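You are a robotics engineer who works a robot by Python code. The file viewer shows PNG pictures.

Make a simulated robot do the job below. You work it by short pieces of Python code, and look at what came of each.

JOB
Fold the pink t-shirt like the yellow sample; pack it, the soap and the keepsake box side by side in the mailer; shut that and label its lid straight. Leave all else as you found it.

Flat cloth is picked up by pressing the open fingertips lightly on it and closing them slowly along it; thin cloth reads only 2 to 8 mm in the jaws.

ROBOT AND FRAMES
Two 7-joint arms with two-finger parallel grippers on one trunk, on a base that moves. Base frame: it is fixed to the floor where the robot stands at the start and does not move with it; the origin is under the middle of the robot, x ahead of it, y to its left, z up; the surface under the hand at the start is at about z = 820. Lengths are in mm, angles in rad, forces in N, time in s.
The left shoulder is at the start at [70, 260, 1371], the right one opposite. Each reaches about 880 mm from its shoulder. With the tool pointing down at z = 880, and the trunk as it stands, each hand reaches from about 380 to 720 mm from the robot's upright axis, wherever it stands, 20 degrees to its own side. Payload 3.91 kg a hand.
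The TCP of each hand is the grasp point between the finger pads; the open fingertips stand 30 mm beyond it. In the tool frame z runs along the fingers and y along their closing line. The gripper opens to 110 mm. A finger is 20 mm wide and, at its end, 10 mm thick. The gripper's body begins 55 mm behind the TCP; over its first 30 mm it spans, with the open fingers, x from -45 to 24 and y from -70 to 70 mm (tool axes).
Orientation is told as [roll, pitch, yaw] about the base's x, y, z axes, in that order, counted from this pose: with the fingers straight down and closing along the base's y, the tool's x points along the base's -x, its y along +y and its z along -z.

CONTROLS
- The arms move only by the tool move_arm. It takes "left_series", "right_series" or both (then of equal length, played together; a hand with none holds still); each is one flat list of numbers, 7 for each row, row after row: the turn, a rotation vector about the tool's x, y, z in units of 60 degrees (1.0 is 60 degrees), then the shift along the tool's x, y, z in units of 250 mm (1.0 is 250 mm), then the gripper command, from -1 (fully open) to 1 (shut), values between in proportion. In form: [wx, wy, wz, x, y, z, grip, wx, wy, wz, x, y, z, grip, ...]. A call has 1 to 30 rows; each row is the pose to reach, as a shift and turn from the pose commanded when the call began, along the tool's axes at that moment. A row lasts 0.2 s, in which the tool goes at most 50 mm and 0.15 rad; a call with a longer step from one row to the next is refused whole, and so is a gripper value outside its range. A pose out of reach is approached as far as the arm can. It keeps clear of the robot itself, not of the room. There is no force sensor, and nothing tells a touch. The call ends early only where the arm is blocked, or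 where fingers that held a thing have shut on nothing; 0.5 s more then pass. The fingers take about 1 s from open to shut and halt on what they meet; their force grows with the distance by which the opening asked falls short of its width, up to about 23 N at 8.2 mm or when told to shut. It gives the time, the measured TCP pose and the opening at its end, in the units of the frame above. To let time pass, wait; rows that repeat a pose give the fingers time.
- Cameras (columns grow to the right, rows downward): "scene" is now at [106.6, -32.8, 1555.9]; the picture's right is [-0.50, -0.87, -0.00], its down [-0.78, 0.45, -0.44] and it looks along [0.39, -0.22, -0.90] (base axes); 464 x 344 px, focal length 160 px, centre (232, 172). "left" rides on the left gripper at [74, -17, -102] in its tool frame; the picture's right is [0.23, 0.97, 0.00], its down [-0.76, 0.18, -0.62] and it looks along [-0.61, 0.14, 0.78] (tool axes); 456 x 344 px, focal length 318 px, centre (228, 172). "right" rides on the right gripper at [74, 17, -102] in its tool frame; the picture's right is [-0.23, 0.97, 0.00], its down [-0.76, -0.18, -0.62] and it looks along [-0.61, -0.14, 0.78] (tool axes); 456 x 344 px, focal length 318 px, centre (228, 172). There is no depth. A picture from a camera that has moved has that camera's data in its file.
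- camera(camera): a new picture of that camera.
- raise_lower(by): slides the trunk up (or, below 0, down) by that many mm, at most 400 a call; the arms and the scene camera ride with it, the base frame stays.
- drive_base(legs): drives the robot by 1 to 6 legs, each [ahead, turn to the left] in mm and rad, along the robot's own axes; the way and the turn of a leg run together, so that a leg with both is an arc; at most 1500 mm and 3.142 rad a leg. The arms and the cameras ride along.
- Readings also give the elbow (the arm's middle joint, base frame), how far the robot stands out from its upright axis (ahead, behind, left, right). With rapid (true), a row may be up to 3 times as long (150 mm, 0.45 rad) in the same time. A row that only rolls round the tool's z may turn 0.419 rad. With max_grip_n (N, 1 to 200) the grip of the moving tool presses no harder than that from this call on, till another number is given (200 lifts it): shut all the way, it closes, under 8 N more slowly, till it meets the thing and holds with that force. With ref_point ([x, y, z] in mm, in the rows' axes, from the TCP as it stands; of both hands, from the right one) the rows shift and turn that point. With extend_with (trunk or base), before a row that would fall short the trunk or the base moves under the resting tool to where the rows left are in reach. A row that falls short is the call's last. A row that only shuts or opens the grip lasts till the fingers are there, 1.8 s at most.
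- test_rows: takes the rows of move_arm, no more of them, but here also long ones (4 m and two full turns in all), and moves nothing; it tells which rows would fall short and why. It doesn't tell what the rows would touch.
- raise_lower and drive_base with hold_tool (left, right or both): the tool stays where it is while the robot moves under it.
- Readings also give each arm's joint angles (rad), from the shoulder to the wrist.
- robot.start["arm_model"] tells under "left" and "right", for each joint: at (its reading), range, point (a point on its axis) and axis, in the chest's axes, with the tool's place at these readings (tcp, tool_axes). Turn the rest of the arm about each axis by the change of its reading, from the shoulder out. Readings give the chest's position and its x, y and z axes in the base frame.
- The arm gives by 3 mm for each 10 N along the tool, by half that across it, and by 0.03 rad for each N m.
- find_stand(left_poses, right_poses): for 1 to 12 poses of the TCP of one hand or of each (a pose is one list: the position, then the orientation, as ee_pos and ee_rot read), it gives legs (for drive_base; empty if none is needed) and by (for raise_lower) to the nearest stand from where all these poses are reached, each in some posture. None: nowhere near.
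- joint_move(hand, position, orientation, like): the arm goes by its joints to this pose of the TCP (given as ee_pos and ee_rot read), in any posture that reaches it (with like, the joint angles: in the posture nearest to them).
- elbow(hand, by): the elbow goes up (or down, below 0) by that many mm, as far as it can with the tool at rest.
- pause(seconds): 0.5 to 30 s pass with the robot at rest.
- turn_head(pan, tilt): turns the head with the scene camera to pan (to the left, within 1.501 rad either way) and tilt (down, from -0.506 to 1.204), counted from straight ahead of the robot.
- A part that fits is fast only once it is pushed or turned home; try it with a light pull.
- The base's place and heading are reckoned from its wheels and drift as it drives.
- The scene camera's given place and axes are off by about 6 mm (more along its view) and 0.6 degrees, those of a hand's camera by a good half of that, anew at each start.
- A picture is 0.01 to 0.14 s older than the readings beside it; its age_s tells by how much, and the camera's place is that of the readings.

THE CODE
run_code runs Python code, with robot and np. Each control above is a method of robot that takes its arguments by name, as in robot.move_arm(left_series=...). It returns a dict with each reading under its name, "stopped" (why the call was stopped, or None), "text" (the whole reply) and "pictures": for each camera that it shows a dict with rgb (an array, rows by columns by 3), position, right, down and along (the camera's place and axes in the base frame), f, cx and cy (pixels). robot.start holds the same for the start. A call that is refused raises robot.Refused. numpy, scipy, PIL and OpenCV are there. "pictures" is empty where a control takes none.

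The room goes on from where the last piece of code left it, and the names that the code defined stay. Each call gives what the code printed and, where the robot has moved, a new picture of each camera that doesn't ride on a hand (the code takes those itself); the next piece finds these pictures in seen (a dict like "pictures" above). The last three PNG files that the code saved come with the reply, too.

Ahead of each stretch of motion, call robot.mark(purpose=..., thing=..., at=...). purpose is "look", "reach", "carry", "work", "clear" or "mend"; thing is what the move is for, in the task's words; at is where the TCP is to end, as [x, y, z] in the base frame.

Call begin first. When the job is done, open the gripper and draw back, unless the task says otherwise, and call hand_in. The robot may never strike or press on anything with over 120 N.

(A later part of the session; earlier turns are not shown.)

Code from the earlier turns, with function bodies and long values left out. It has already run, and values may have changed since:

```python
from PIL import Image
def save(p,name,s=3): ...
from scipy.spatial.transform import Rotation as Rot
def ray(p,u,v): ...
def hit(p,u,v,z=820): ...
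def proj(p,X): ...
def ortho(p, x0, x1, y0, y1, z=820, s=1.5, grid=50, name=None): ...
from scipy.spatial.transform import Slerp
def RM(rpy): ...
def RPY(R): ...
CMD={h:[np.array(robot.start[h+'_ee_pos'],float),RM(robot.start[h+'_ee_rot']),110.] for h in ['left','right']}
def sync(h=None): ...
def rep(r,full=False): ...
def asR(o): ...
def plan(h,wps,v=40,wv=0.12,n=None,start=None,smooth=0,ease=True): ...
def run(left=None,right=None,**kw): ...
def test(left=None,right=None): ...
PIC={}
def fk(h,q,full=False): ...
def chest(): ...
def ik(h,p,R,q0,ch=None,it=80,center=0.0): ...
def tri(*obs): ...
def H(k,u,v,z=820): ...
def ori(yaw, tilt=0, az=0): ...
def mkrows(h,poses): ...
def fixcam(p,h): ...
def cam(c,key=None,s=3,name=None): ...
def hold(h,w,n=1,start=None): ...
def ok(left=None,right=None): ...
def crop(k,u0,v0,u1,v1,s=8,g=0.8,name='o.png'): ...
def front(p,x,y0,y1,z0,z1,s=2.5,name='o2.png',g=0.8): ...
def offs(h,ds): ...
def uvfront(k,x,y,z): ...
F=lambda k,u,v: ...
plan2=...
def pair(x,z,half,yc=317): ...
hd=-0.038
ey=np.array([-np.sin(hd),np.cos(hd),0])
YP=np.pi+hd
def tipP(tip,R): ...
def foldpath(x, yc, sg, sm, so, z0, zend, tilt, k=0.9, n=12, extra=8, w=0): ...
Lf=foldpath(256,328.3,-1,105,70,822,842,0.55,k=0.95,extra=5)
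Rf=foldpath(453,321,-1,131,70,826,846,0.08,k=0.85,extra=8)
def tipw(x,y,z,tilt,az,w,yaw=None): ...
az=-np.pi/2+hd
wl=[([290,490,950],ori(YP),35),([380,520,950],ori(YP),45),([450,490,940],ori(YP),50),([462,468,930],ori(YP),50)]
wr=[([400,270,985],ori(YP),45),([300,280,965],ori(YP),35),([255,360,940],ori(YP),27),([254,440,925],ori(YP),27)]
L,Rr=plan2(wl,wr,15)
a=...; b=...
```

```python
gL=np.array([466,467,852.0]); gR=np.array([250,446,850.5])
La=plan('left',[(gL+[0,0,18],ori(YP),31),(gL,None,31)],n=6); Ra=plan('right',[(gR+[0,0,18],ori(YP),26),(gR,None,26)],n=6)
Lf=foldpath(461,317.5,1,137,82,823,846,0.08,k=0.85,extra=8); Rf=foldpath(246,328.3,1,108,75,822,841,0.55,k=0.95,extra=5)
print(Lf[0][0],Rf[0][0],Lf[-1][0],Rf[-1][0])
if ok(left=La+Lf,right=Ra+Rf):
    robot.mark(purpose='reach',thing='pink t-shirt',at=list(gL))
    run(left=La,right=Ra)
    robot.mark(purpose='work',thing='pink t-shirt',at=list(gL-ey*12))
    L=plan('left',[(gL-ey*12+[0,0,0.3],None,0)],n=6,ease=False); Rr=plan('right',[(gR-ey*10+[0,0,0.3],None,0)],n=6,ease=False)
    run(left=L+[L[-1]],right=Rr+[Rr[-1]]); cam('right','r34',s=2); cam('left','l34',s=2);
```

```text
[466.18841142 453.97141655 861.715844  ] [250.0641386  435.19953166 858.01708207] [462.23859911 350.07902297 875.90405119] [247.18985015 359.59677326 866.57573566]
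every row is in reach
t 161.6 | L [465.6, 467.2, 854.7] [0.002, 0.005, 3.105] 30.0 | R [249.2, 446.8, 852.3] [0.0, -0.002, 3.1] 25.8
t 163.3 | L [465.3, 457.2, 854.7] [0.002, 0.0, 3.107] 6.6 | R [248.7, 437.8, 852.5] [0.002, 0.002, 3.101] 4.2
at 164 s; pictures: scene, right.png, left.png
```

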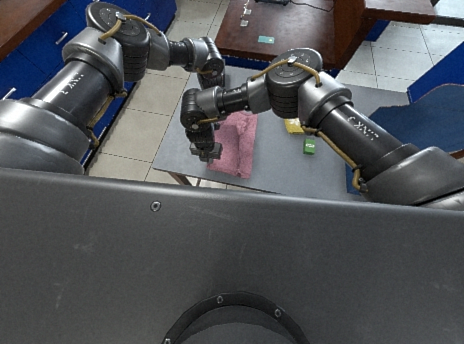

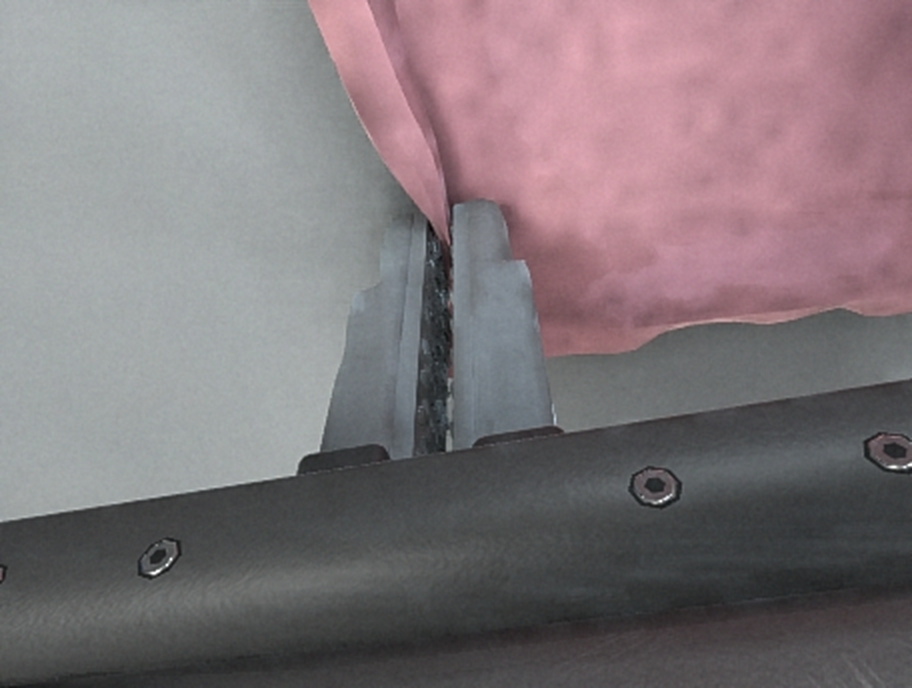

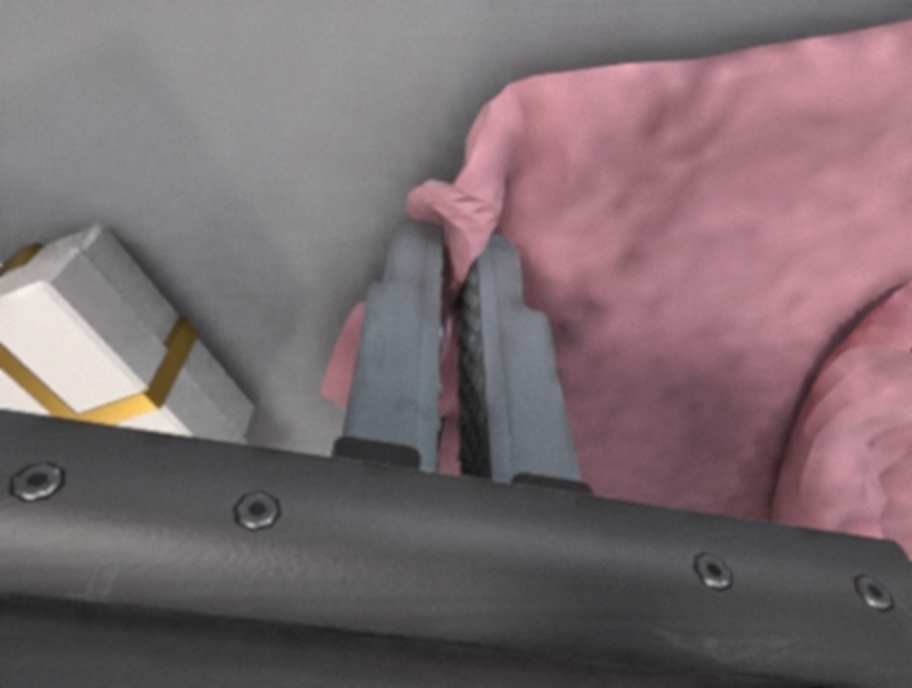

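```python
Lf=foldpath(461,317.5,1,139,82,823,847,0.08,k=0.85,extra=8); Rf=foldpath(245,328.3,1,109,75,822,841,0.55,k=0.95,extra=5)
if ok(left=Lf,right=Rf):
    robot.mark(purpose='work',thing='pink t-shirt',at=list(Lf[-1][0]))
    run(left=Lf,right=Rf); cam('right','r35',s=2); cam('left','l35',s=2); cam('scene','s35',s=0); ortho(PIC['s35'],150,650,50,600,z=822,s=2,name='o.png');
```

```text
every row is in reach
t 166.4 | L [462.1, 349.1, 876.6] [-0.077, 0.005, 3.107] 3.8 | R [246.3, 359.0, 866.8] [-0.548, 0.005, 3.101] 2.5
at 167 s; pictures: scene, right.png, left.png, o.png
```

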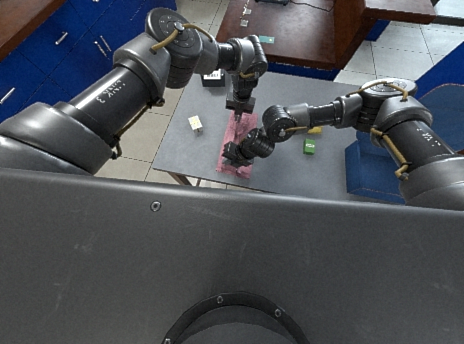

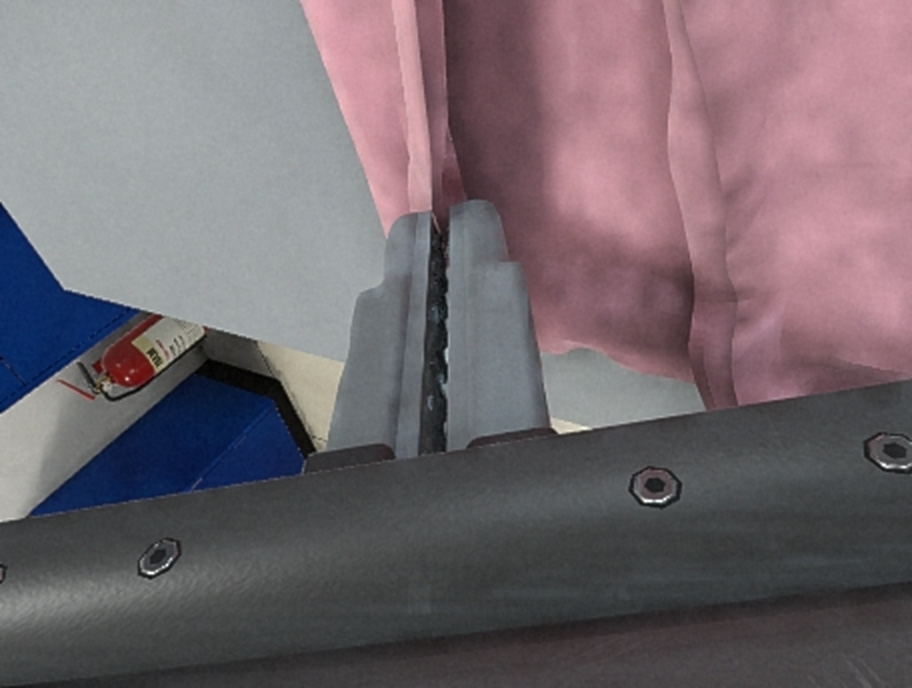

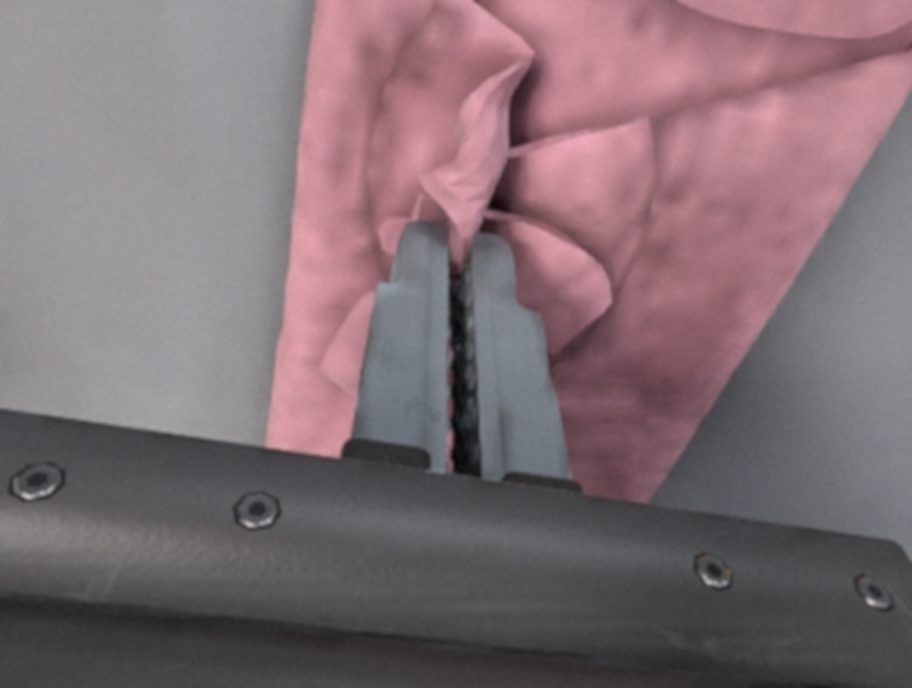

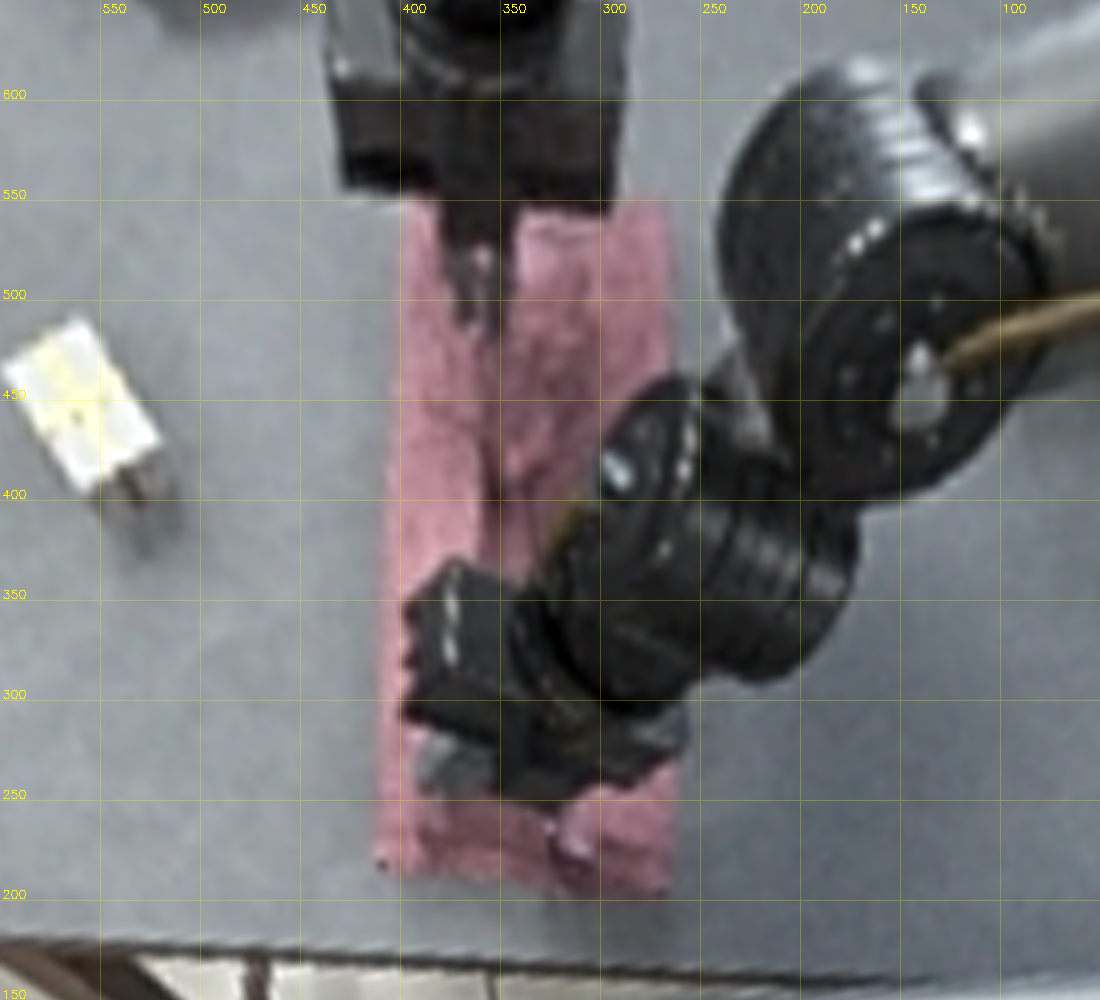

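```python
az=np.pi/2+hd
wr=[tipw(246,366,839,0.55,az,2),tipw(246,360,839,0.5,az,18),tipw(246,345,841,0.4,az,20),tipw(246,325,862,0.3,az,20),tipw(250,280,905,0.1,az,27),tipw(330,210,960,0,az,60,yaw=2.4),tipw(430,170,1000,0,az,80,yaw=1.53)]
wl=[tipw(462,351,845,0.08,az,0),tipw(462,345,845,0.0,az,22),tipw(462,325,848,-0.1,az,26),tipw(461,305,856,-0.2,az,26),tipw(460,310,905,-0.2,az,30),tipw(455,410,960,0,az,60,yaw=3.9),tipw(445,490,1000,0,az,80,yaw=4.67)]
L,Rr=plan2(wl,wr,21)
if ok(left=L,right=Rr):
    robot.mark(purpose='clear',thing='pink t-shirt',at=list(L[-1][0]))
    run(left=L,right=Rr,rapid=True); cam('right','r36',s=3); cam('left','l36',s=0); cam('scene','s36',s=0); ortho(PIC['s36'],150,650,50,600,z=826,s=2,name='o.png');
    a=ortho(PIC['l36'],180,590,230,440,z=830,s=2.6,grid=20); b=ortho(PIC['r36'],180,590,230,440,z=830,s=2.6,grid=20)
    Image.fromarray(np.hstack([a,b])).save('o2.png')
```

```text
every row is in reach
t 171.6 | L [445.1, 491.4, 1030.1] [-0.002, -0.005, -1.611] 80.2 | R [430.1, 170.3, 1030.2] [0.005, -0.002, 1.527] 80.2
at 172 s; pictures: scene, right.png, o.png, o2.png
```

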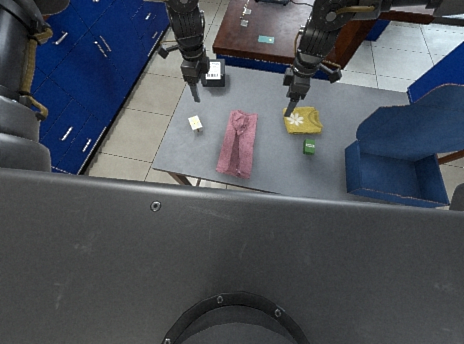

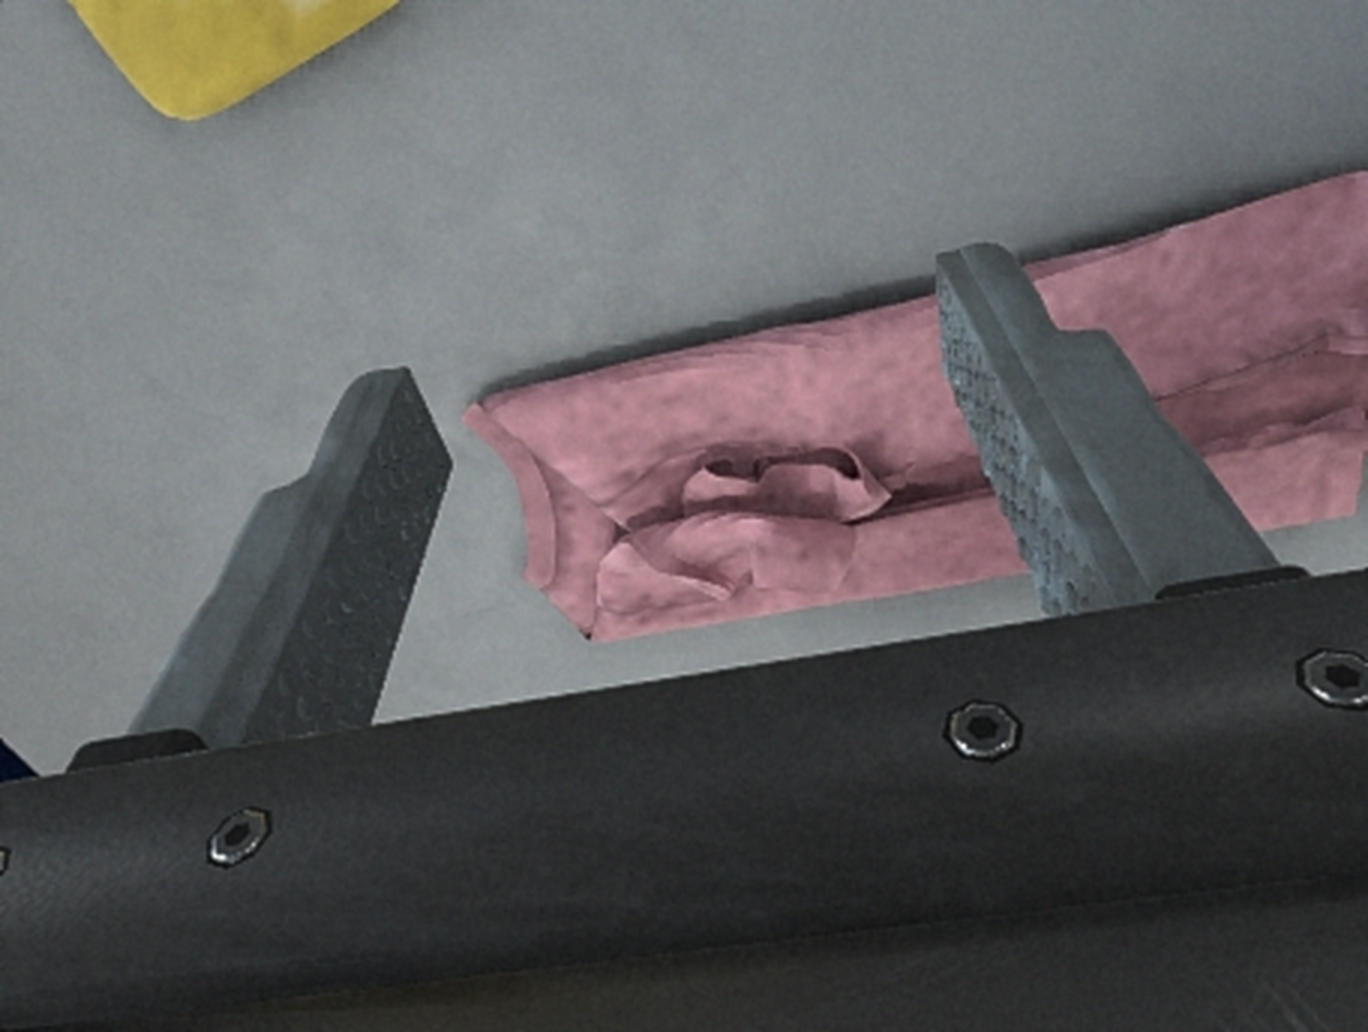

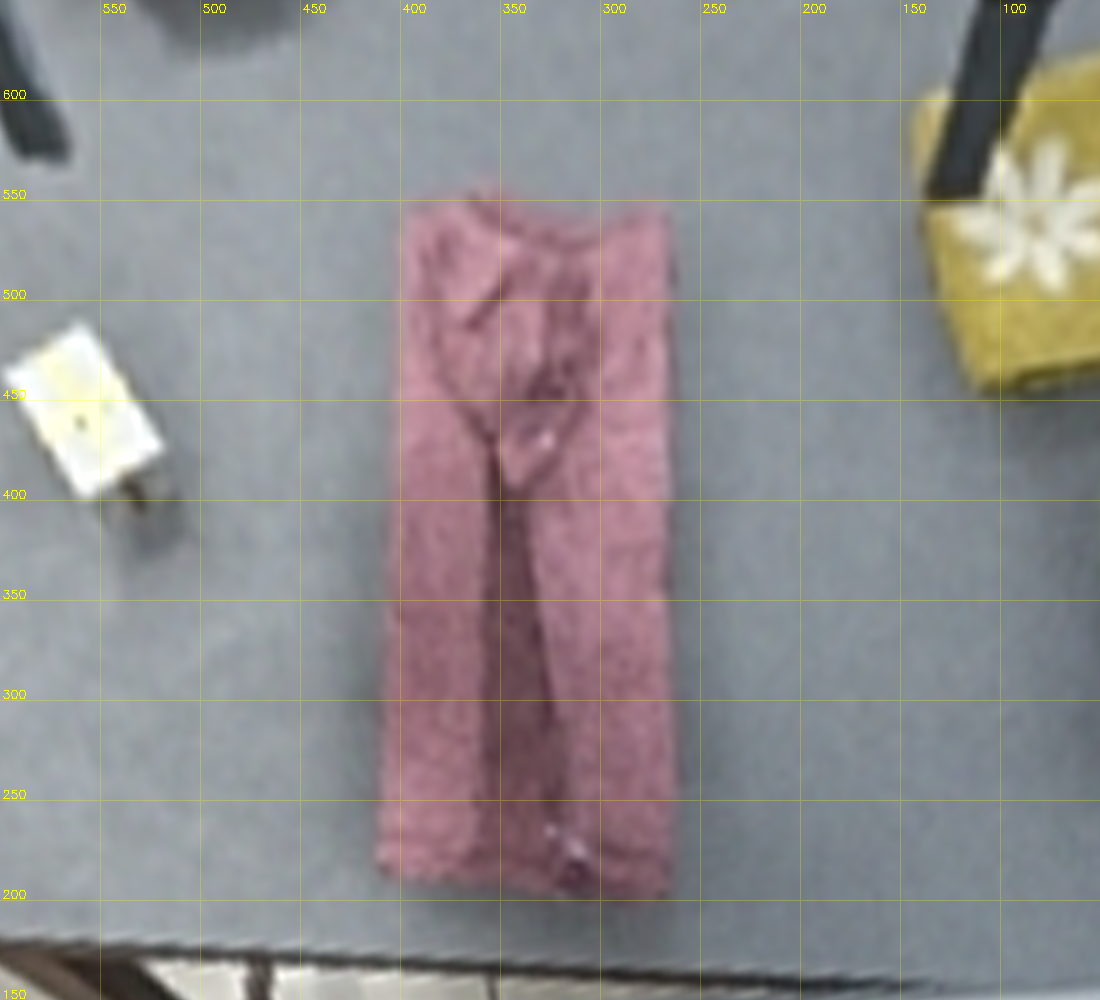

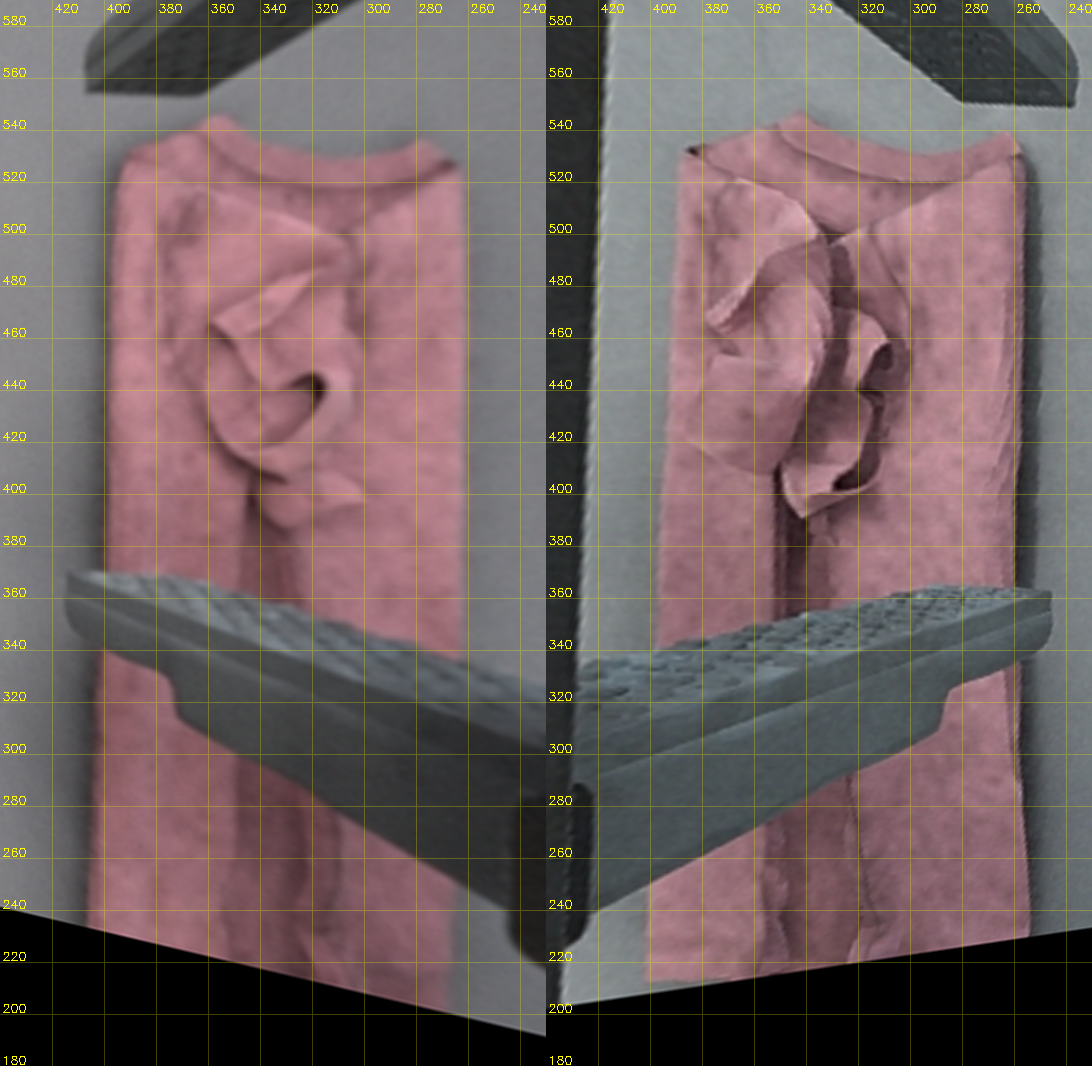

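```python
print('sample flower',tri(('r27',187,60),('l24',243*1.5,375*1.5)),tri(('r27',187,60),('r13',85*1.5,63*1.5)),tri(('r27',187,60),('l1',574,473)))
hd=0.0; ex=np.array([1.,0,0]); ey=np.array([0,1.,0])
YL,YR=3*np.pi/2,np.pi/2
def oriH(h,lean,pitch):
    # lean: top of the hand outward; pitch>0: fingers point ahead
    R=ori(YL if h=='left' else YR,lean,-np.pi/2 if h=='left' else np.pi/2)
    return Rot.from_rotvec([0,-pitch,0]).as_matrix()@R
LE=0.2
def tp(h,x,y,z,pitch,w,lean=None):
    R=oriH(h,LE if lean is None else lean,pitch); return (tipP([x,y,z],R),R,w)
def half(h,y0,y1,m=510,xo=367,extra=14,z0=824,zend=851,pend=0.5,k=0.92,n=20):
    d=m-xo; out=[]
    for i in range(1,n+1):
        u=i/n; u=u*u*(3-2*u)*0.4+u*0.6; th=np.pi*u
        out.append(tp(h,xo+d*np.cos(th)+extra*u,y0+(y1-y0)*u,z0+(zend-z0)*u+k*d*np.sin(th),pend*u,0))
    return out
La,Ra=plan2([tp('left',505,410,900,0,45),tp('left',524,379,860,0,32)],[tp('right',505,245,900,0,45),tp('right',524,274,860,0,32)],9)
for pend in (0.6,0.4):
    test(left=La+[tp('left',524,379,822,0,32)]+half('left',379,383,pend=pend),right=Ra+[tp('right',524,274,822,0,32)]+half('right',274,278,pend=pend))
```

```text
sample flower (array([521.9,  79.9, 830.1]), [0.0, 0.0]) (array([528.7,  80.9, 817.2]), [0.2, 0.2]) (array([476.6,  75. , 919.1]), [3.6, 3.6])
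left hand would fall short: row 29 (row 29: the arm would meet the other arm; short by 9.0 mm and 0.017 rad; another posture of the arm reaches the last pose; with extend_with the robot looks for a place from which the rows are in reach)
right hand would fall short: row 28, 29, 30 (row 28: the arm would meet the other arm; short by 6.0 mm and 0.017 rad; another posture of the arm reaches the last pose; with extend_with the robot looks for a place from which the rows are in reach)
every row is in reach
at 172 s; pictures: scene
```

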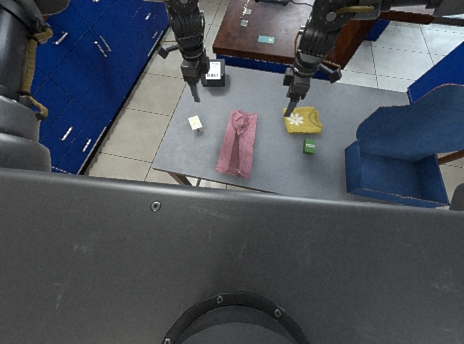

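```python
robot.mark(purpose='reach',thing='pink t-shirt',at=list(La[-1][0]))
run(left=La,right=Ra); cam('right','r37',s=2); cam('left','l37',s=2)
a=ortho(PIC['l37'],440,570,300,420,z=826,s=5,grid=10); b=ortho(PIC['r37'],440,570,240,360,z=826,s=5,grid=10)
Image.fromarray(np.hstack([a,b])).save('o2.png')
```

```text
t 174.0 | L [524.5, 385.6, 889.4] [-0.002, -0.202, -1.573] 33.8 | R [523.9, 269.2, 889.4] [0.003, -0.201, 1.571] 31.0
at 174 s; pictures: scene, right.png, left.png, o2.png
```

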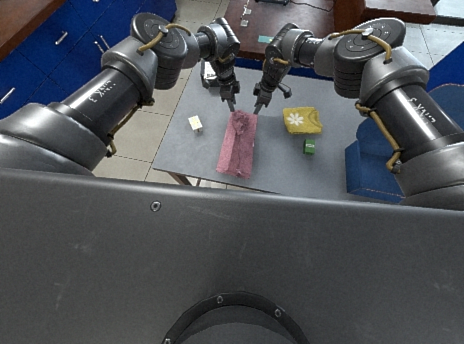

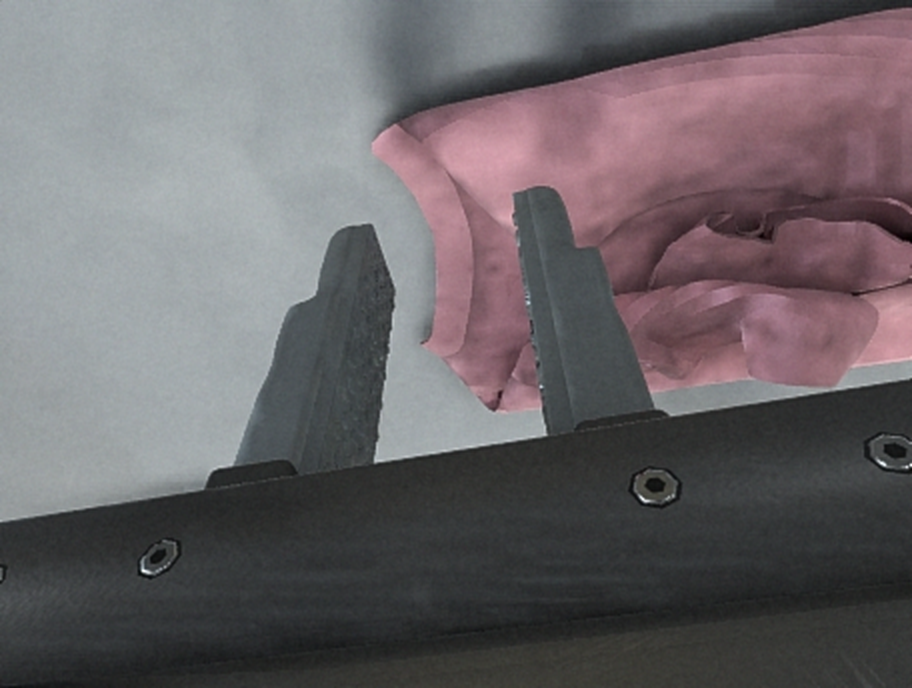

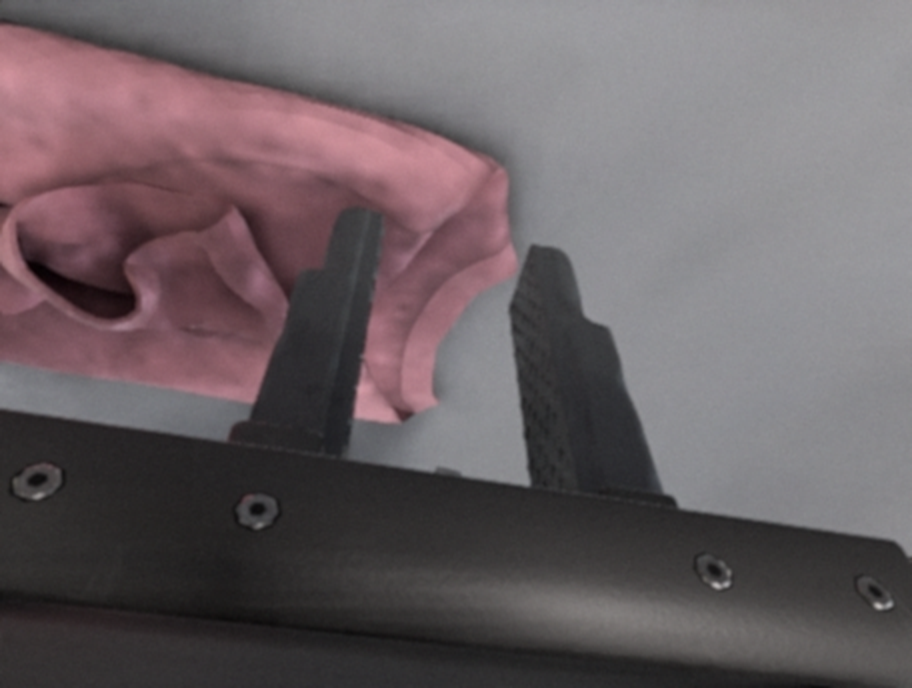

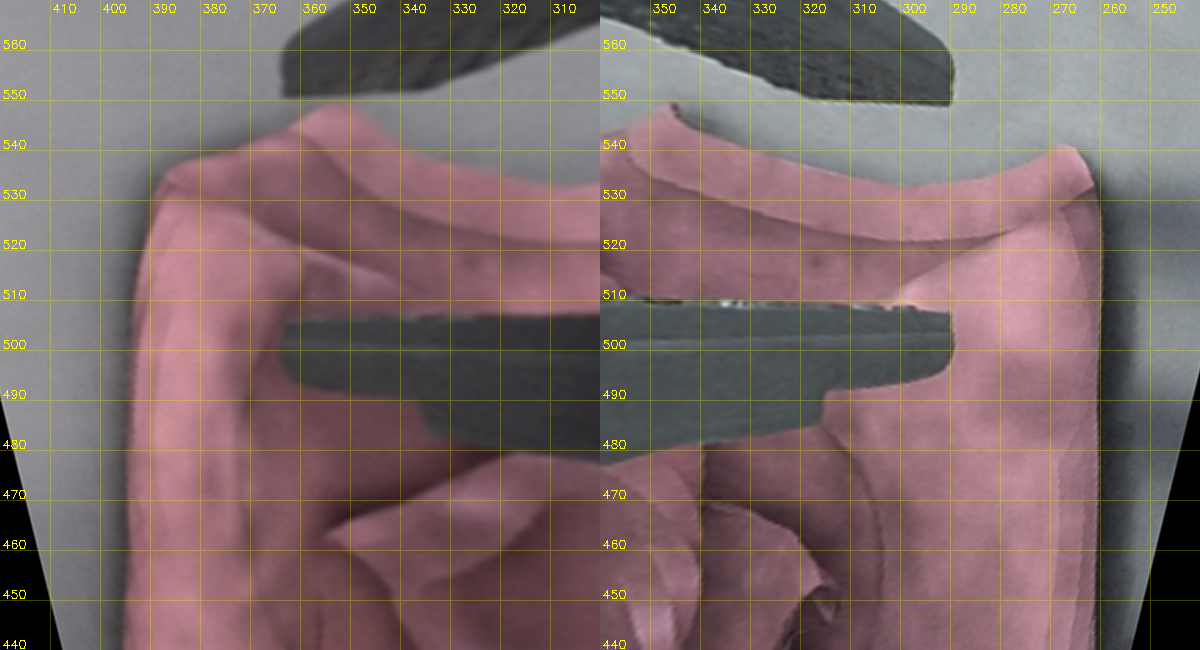

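```python
L,Rr=plan2([tp('left',525,378,835,0,33),tp('left',525,378,822,0,33)],[tp('right',525.5,274,835,0,32),tp('right',525.5,274,821.5,0,32)],4)
if ok(left=L,right=Rr):
    run(left=L,right=Rr)
    robot.mark(purpose='work',thing='pink t-shirt',at=[513,384,852])
    L=plan('left',[tp('left',513,378,822.5,0,0)],n=6,ease=False); Rr=plan('right',[tp('right',513,274,822,0,0)],n=6,ease=False)
    run(left=L+[L[-1]],right=Rr+[Rr[-1]]); cam('right','r38',s=2); cam('left','l38',s=2);
```

```text
every row is in reach
t 175.5 | L [524.3, 384.8, 855.1] [-0.002, -0.204, -1.573] 32.5 | R [525.4, 268.8, 854.8] [0.005, -0.202, 1.571] 31.1
t 177.7 | L [513.2, 384.4, 855.0] [0.002, -0.204, -1.574] 6.0 | R [512.6, 268.9, 855.1] [-0.007, -0.201, 1.574] 2.0
at 178 s; pictures: scene, right.png, left.png
```

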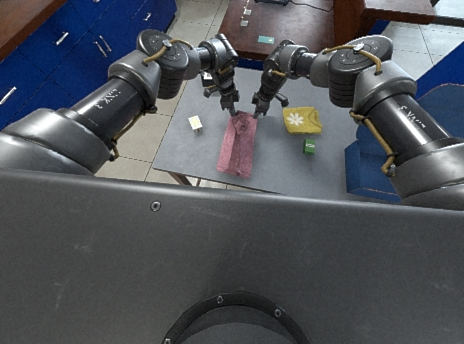

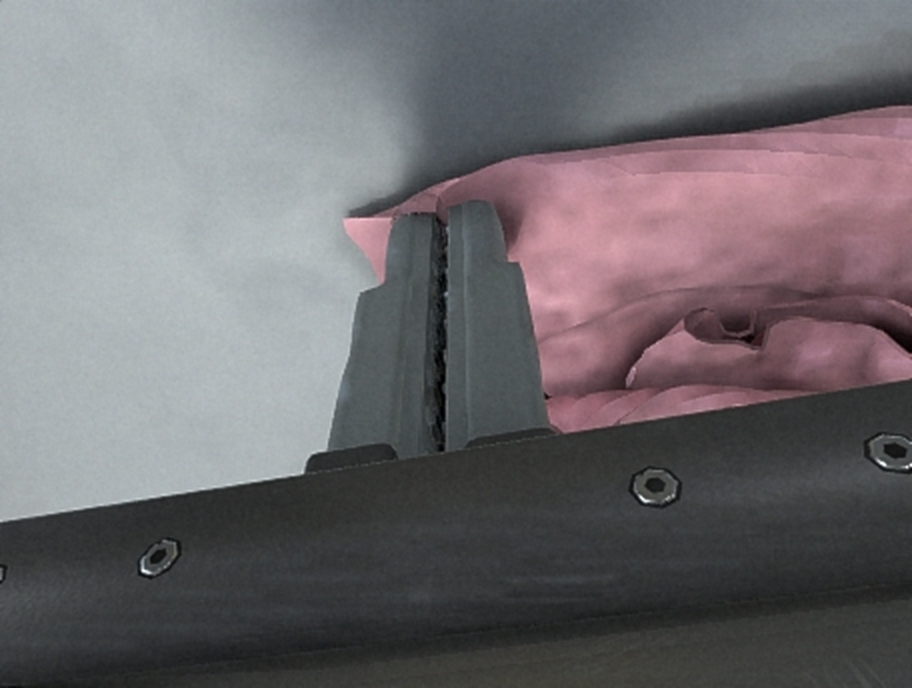

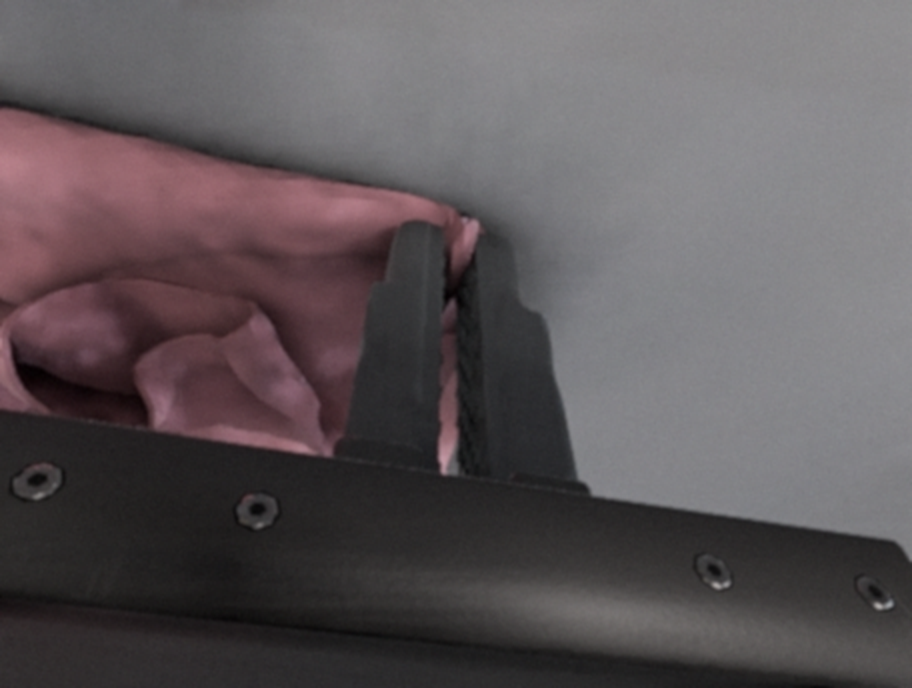

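```python
Rr=plan('right',[tp('right',514,274,830,-0.03,14),tp('right',527,275,832,-0.09,40),tp('right',527,275,821.5,-0.09,40)],v=8,wv=0.05,n=6,ease=False)
if ok(right=Rr):
    robot.mark(purpose='mend',thing='pink t-shirt',at=list(Rr[-1][0]))
    run(right=Rr); cam('right','r39',s=2)
```

```text
every row is in reach
t 179.8 | L [513.0, 384.2, 855.0] [0.0, -0.204, -1.574] 6.0 | R [528.2, 269.9, 853.8] [0.089, -0.202, 1.552] 40.4
at 180 s; pictures: scene, right.png
```

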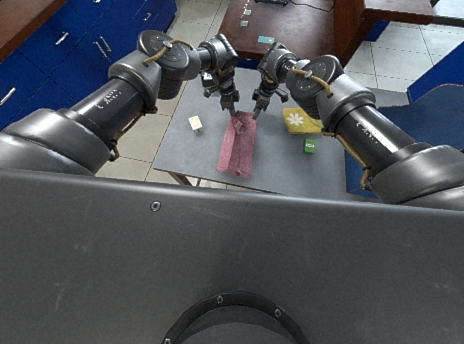

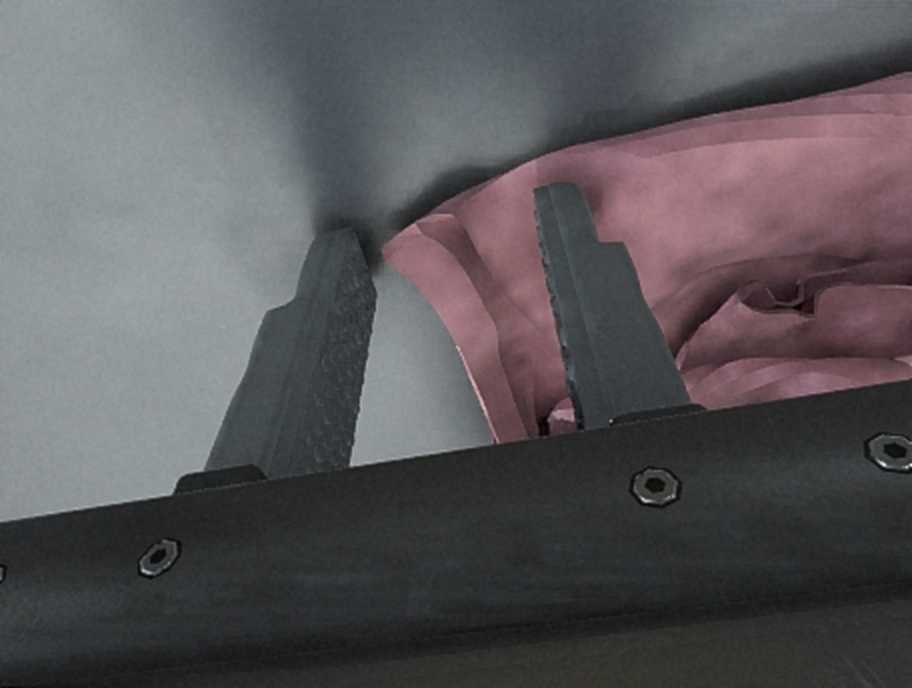

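```python
Rr=plan('right',[tp('right',512,275,821.5,-0.15,0)],n=7,ease=False)
if ok(right=Rr):
    run(right=Rr+[Rr[-1]]); cam('right','r40',s=2)
```

```text
every row is in reach
t 181.5 | L [513.1, 384.3, 855.0] [0.0, -0.204, -1.574] 6.0 | R [517.1, 269.5, 853.5] [0.147, -0.199, 1.541] 6.7
at 182 s; pictures: scene, right.png
```

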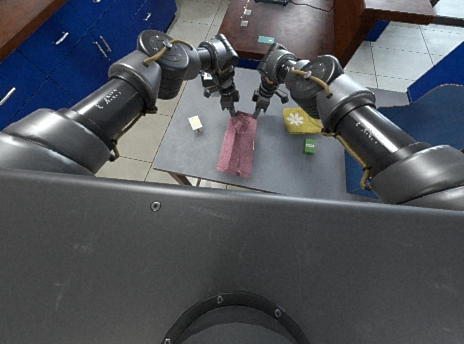

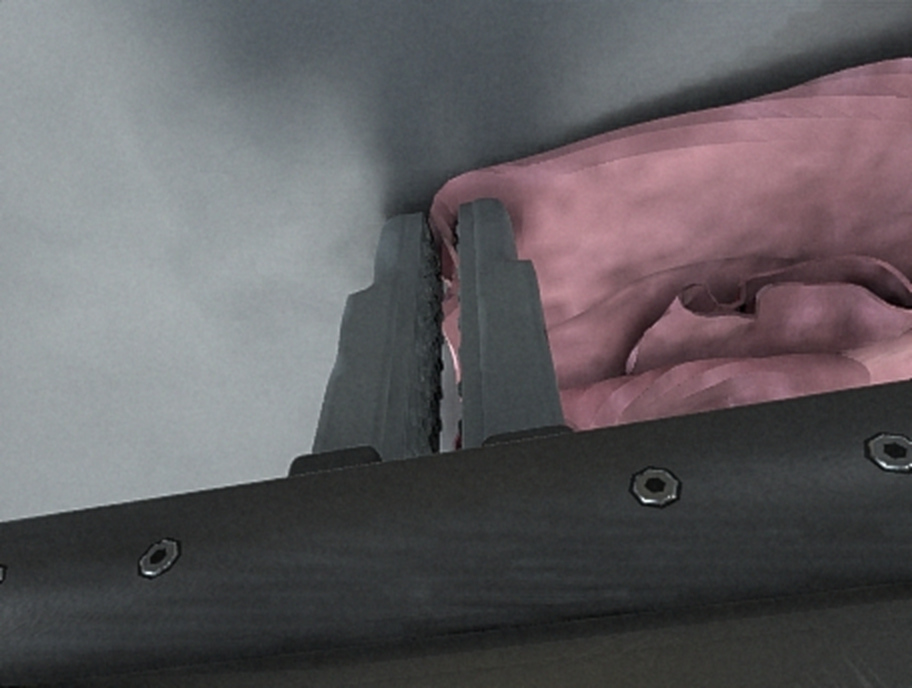

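```python
def half(h,y0,y1,m=511,xo=367,extra=16,z0=824,zend=858,p0=0,pend=0.4,k=0.9,n=20):
    d=m-xo; out=[]
    for i in range(1,n+1):
        u=i/n; u=u*u*(3-2*u)*0.5+u*0.5; th=np.pi*u
        out.append(tp(h,xo+d*np.cos(th)+extra*u,y0+(y1-y0)*u,z0+(zend-z0)*u+k*d*np.sin(th),p0*(1-min(1,u*4))+pend*u,0))
    return out
L=half('left',378,384); Rr=half('right',275,279,p0=-0.15)
if ok(left=L,right=Rr):
    robot.mark(purpose='work',thing='pink t-shirt',at=list(L[-1][0]))
    run(left=L,right=Rr); cam('right','r41',s=2); cam('left','l41',s=2); cam('scene','s41',s=0); ortho(PIC['s41'],150,550,130,530,z=830,s=2.5,name='o.png');
```

```text
every row is in reach
t 186.0 | L [227.4, 390.9, 885.1] [0.407, -0.183, -1.649] 3.8 | R [226.8, 274.0, 884.9] [-0.408, -0.183, 1.649] 3.6
at 187 s; pictures: scene, right.png, left.png, o.png
```

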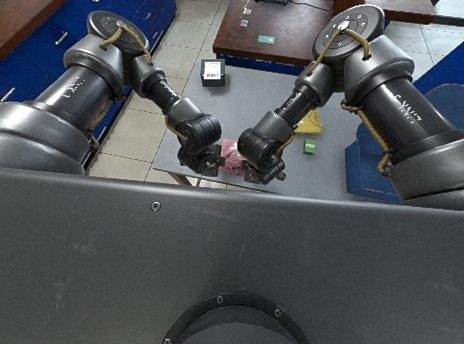

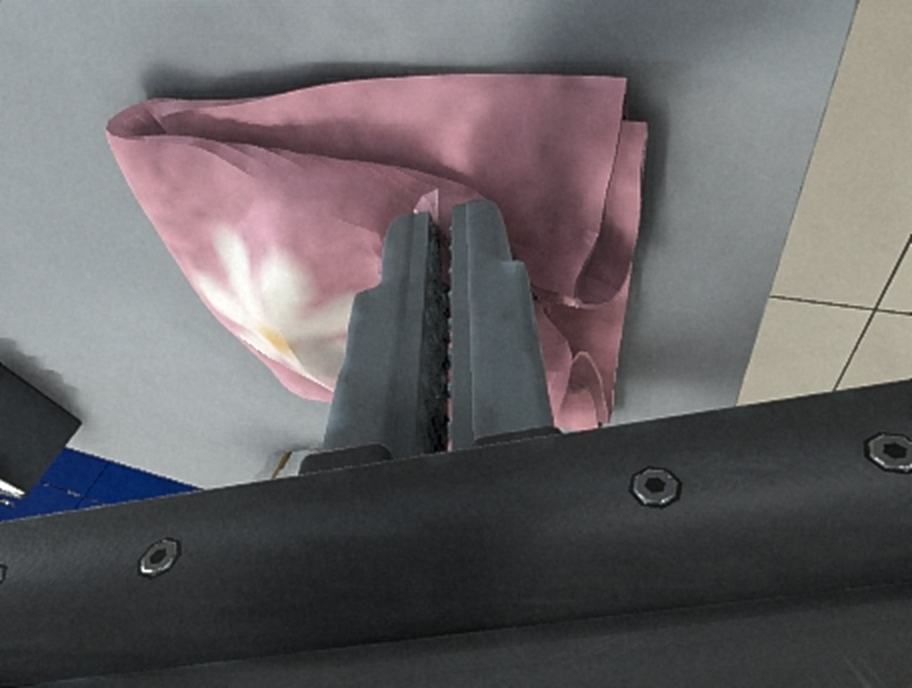

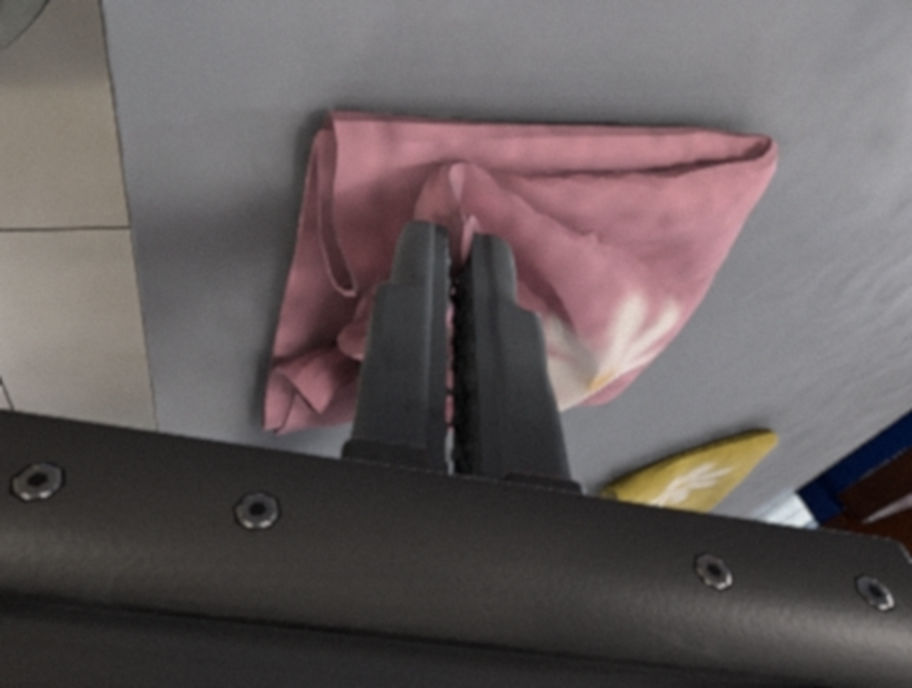

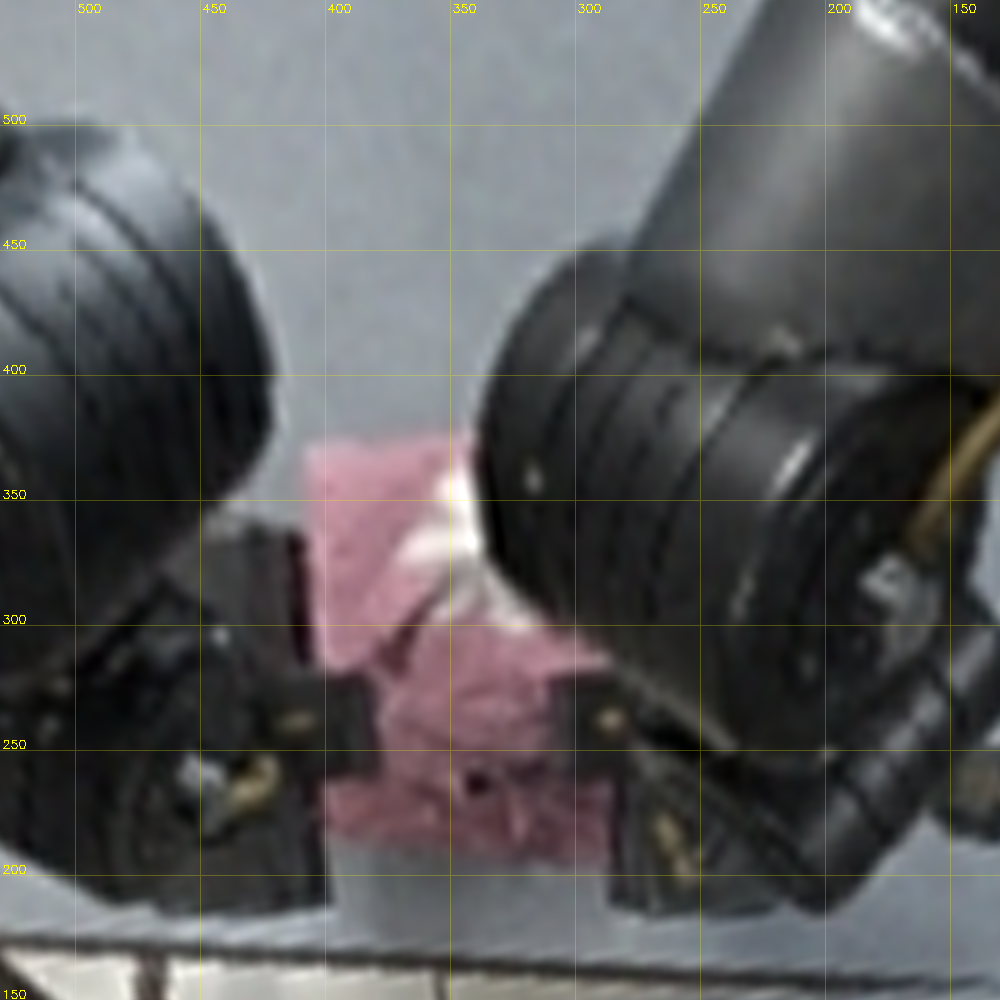

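```python
T=lambda a,b,u1,v1,u2,v2: tri((a,u1*1.5,v1*1.5),(b,u2*1.5,v2*1.5))
print('flower',T('r41','l41',275,343,600,383))
print('right crease corner',T('r41','l41',108,128,608,402))
print('left crease corner',T('r41','l41',298,395,776,150))
print('right hem corner',T('r41','l41',646,123,265,430))
print('right flap tip',T('r41','l41',575,304,270,372))
print('left flap tip',T('r41','l41',583,352,350,295))
print('left hem corner',H('l41',318*1.5,130*1.5,823),H('l41',330*1.5,111*1.5,826),'right flap corner',H('r41',626*1.5,77*1.5,828))
```

```text
flower (array([308.6, 324.7, 863.2]), [0.6, 0.6])
right crease corner (array([354.5, 263.7, 838.2]), [0.8, 0.8])
left crease corner (array([351.5, 401.6, 838.6]), [1.3, 1.3])
right hem corner (array([200.2, 270.1, 824.9]), [0.6, 0.6])
right flap tip (array([208.7, 319.2, 836.2]), [8.2, 8.2])
left flap tip (array([221.1, 350.4, 831.8]), [2.8, 2.8])
left hem corner [213.5 399.3 823. ] [215.2 406.3 826. ] right flap corner [203.2 257.1 828. ]
at 187 s; pictures: none, as the robot has not moved
```

```python
wl=[tp('left',230,388,844,0.4,0,0.22),tp('left',222,388,844,0.38,24,0.22),tp('left',203,388,845,0.3,26,0.22),tp('left',188,392,852,0.2,26,0.22),tp('left',200,420,900,0.1,40,0.15),tp('left',290,480,985,0,100,0)]
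wr=[tp('right',228,275,844,0.4,0,0.22),tp('right',220,275,844,0.38,24,0.22),tp('right',200,275,845,0.3,26,0.22),tp('right',185,271,852,0.2,26,0.22),tp('right',197,243,900,0.1,40,0.15),tp('right',280,185,985,0,100,0)]
L,Rr=plan2(wl,wr,20)
if ok(left=L,right=Rr):
    robot.mark(purpose='clear',thing='pink t-shirt',at=list(L[-1][0]))
    run(left=L,right=Rr); cam('right','r42',s=3); cam('left','l42',s=3); cam('scene','s42',s=0); ortho(PIC['s42'],150,650,-60,520,z=832,s=2,name='o.png');
```

```text
every row is in reach
Traceback (most recent call last):
  File "code63", line 7, in <module>
    run(left=L,right=Rr); cam('right','r42',s=3); cam('left','l42',s=3); cam('scene','s42',s=0); ortho(PIC['s42'],150,650,-60,520,z=832,s=2,name='o.png');
    ~~~^^^^^^^^^^^^^^^^^
  File "code3", line 59, in run
    r=robot.move_arm(**a,**kw)
Refused: row 19 steps farther than a row can; nothing moved
at 187 s; pictures: scene
```

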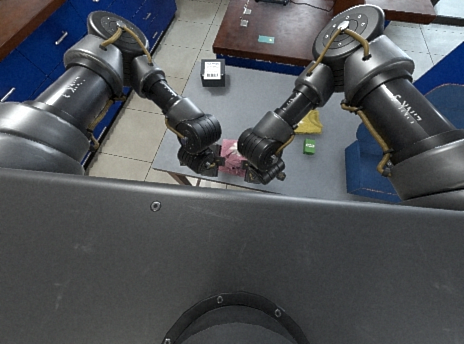

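```python
def split(left,right,ms=46,mr=0.14):
    hs=[(h,p) for h,p in (('left',left),('right',right)) if p]
    n=max(len(p) for h,p in hs); hs=[(h,list(p)+[p[-1]]*(n-len(p))) for h,p in hs]
    out={h:[] for h,p in hs}; prev={h:CMD[h] for h,p in hs}
    for i in range(n):
        k=max(int(np.ceil(max(np.linalg.norm(p[i][0]-prev[h][0])/ms,Rot.from_matrix(prev[h][1].T@p[i][1]).magnitude()/mr,1e-6))) for h,p in hs)
        for h,p in hs:
            a,b=prev[h],p[i]; sl=Slerp([0,1],Rot.from_matrix([a[1],b[1]]))
            for j in range(1,k+1): t=j/k; out[h].append((a[0]*(1-t)+b[0]*t,sl(t).as_matrix(),a[2]*(1-t)+b[2]*t))
            prev[h]=b
    return out.get('left'),out.get('right')
_run=run
def run(left=None,right=None,**kw):
    l,r=split(left,right,*((140,0.43) if kw.get('rapid') else (48,0.147)))
    return _run(left=l,right=r,**kw)
robot.mark(purpose='clear',thing='pink t-shirt',at=list(L[-1][0]))
run(left=L,right=Rr); cam('right','r42',s=3); cam('left','l42',s=3); cam('scene','s42',s=0); ortho(PIC['s42'],150,650,-60,520,z=832,s=2,name='o.png');
```

```text
t 191.4 | L [289.5, 481.0, 1015.7] [0.003, -0.004, -1.571] 99.6 | R [279.6, 185.9, 1015.3] [0.0, -0.002, 1.573] 100.3
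at 191 s; pictures: scene, right.png, left.png, o.png
```

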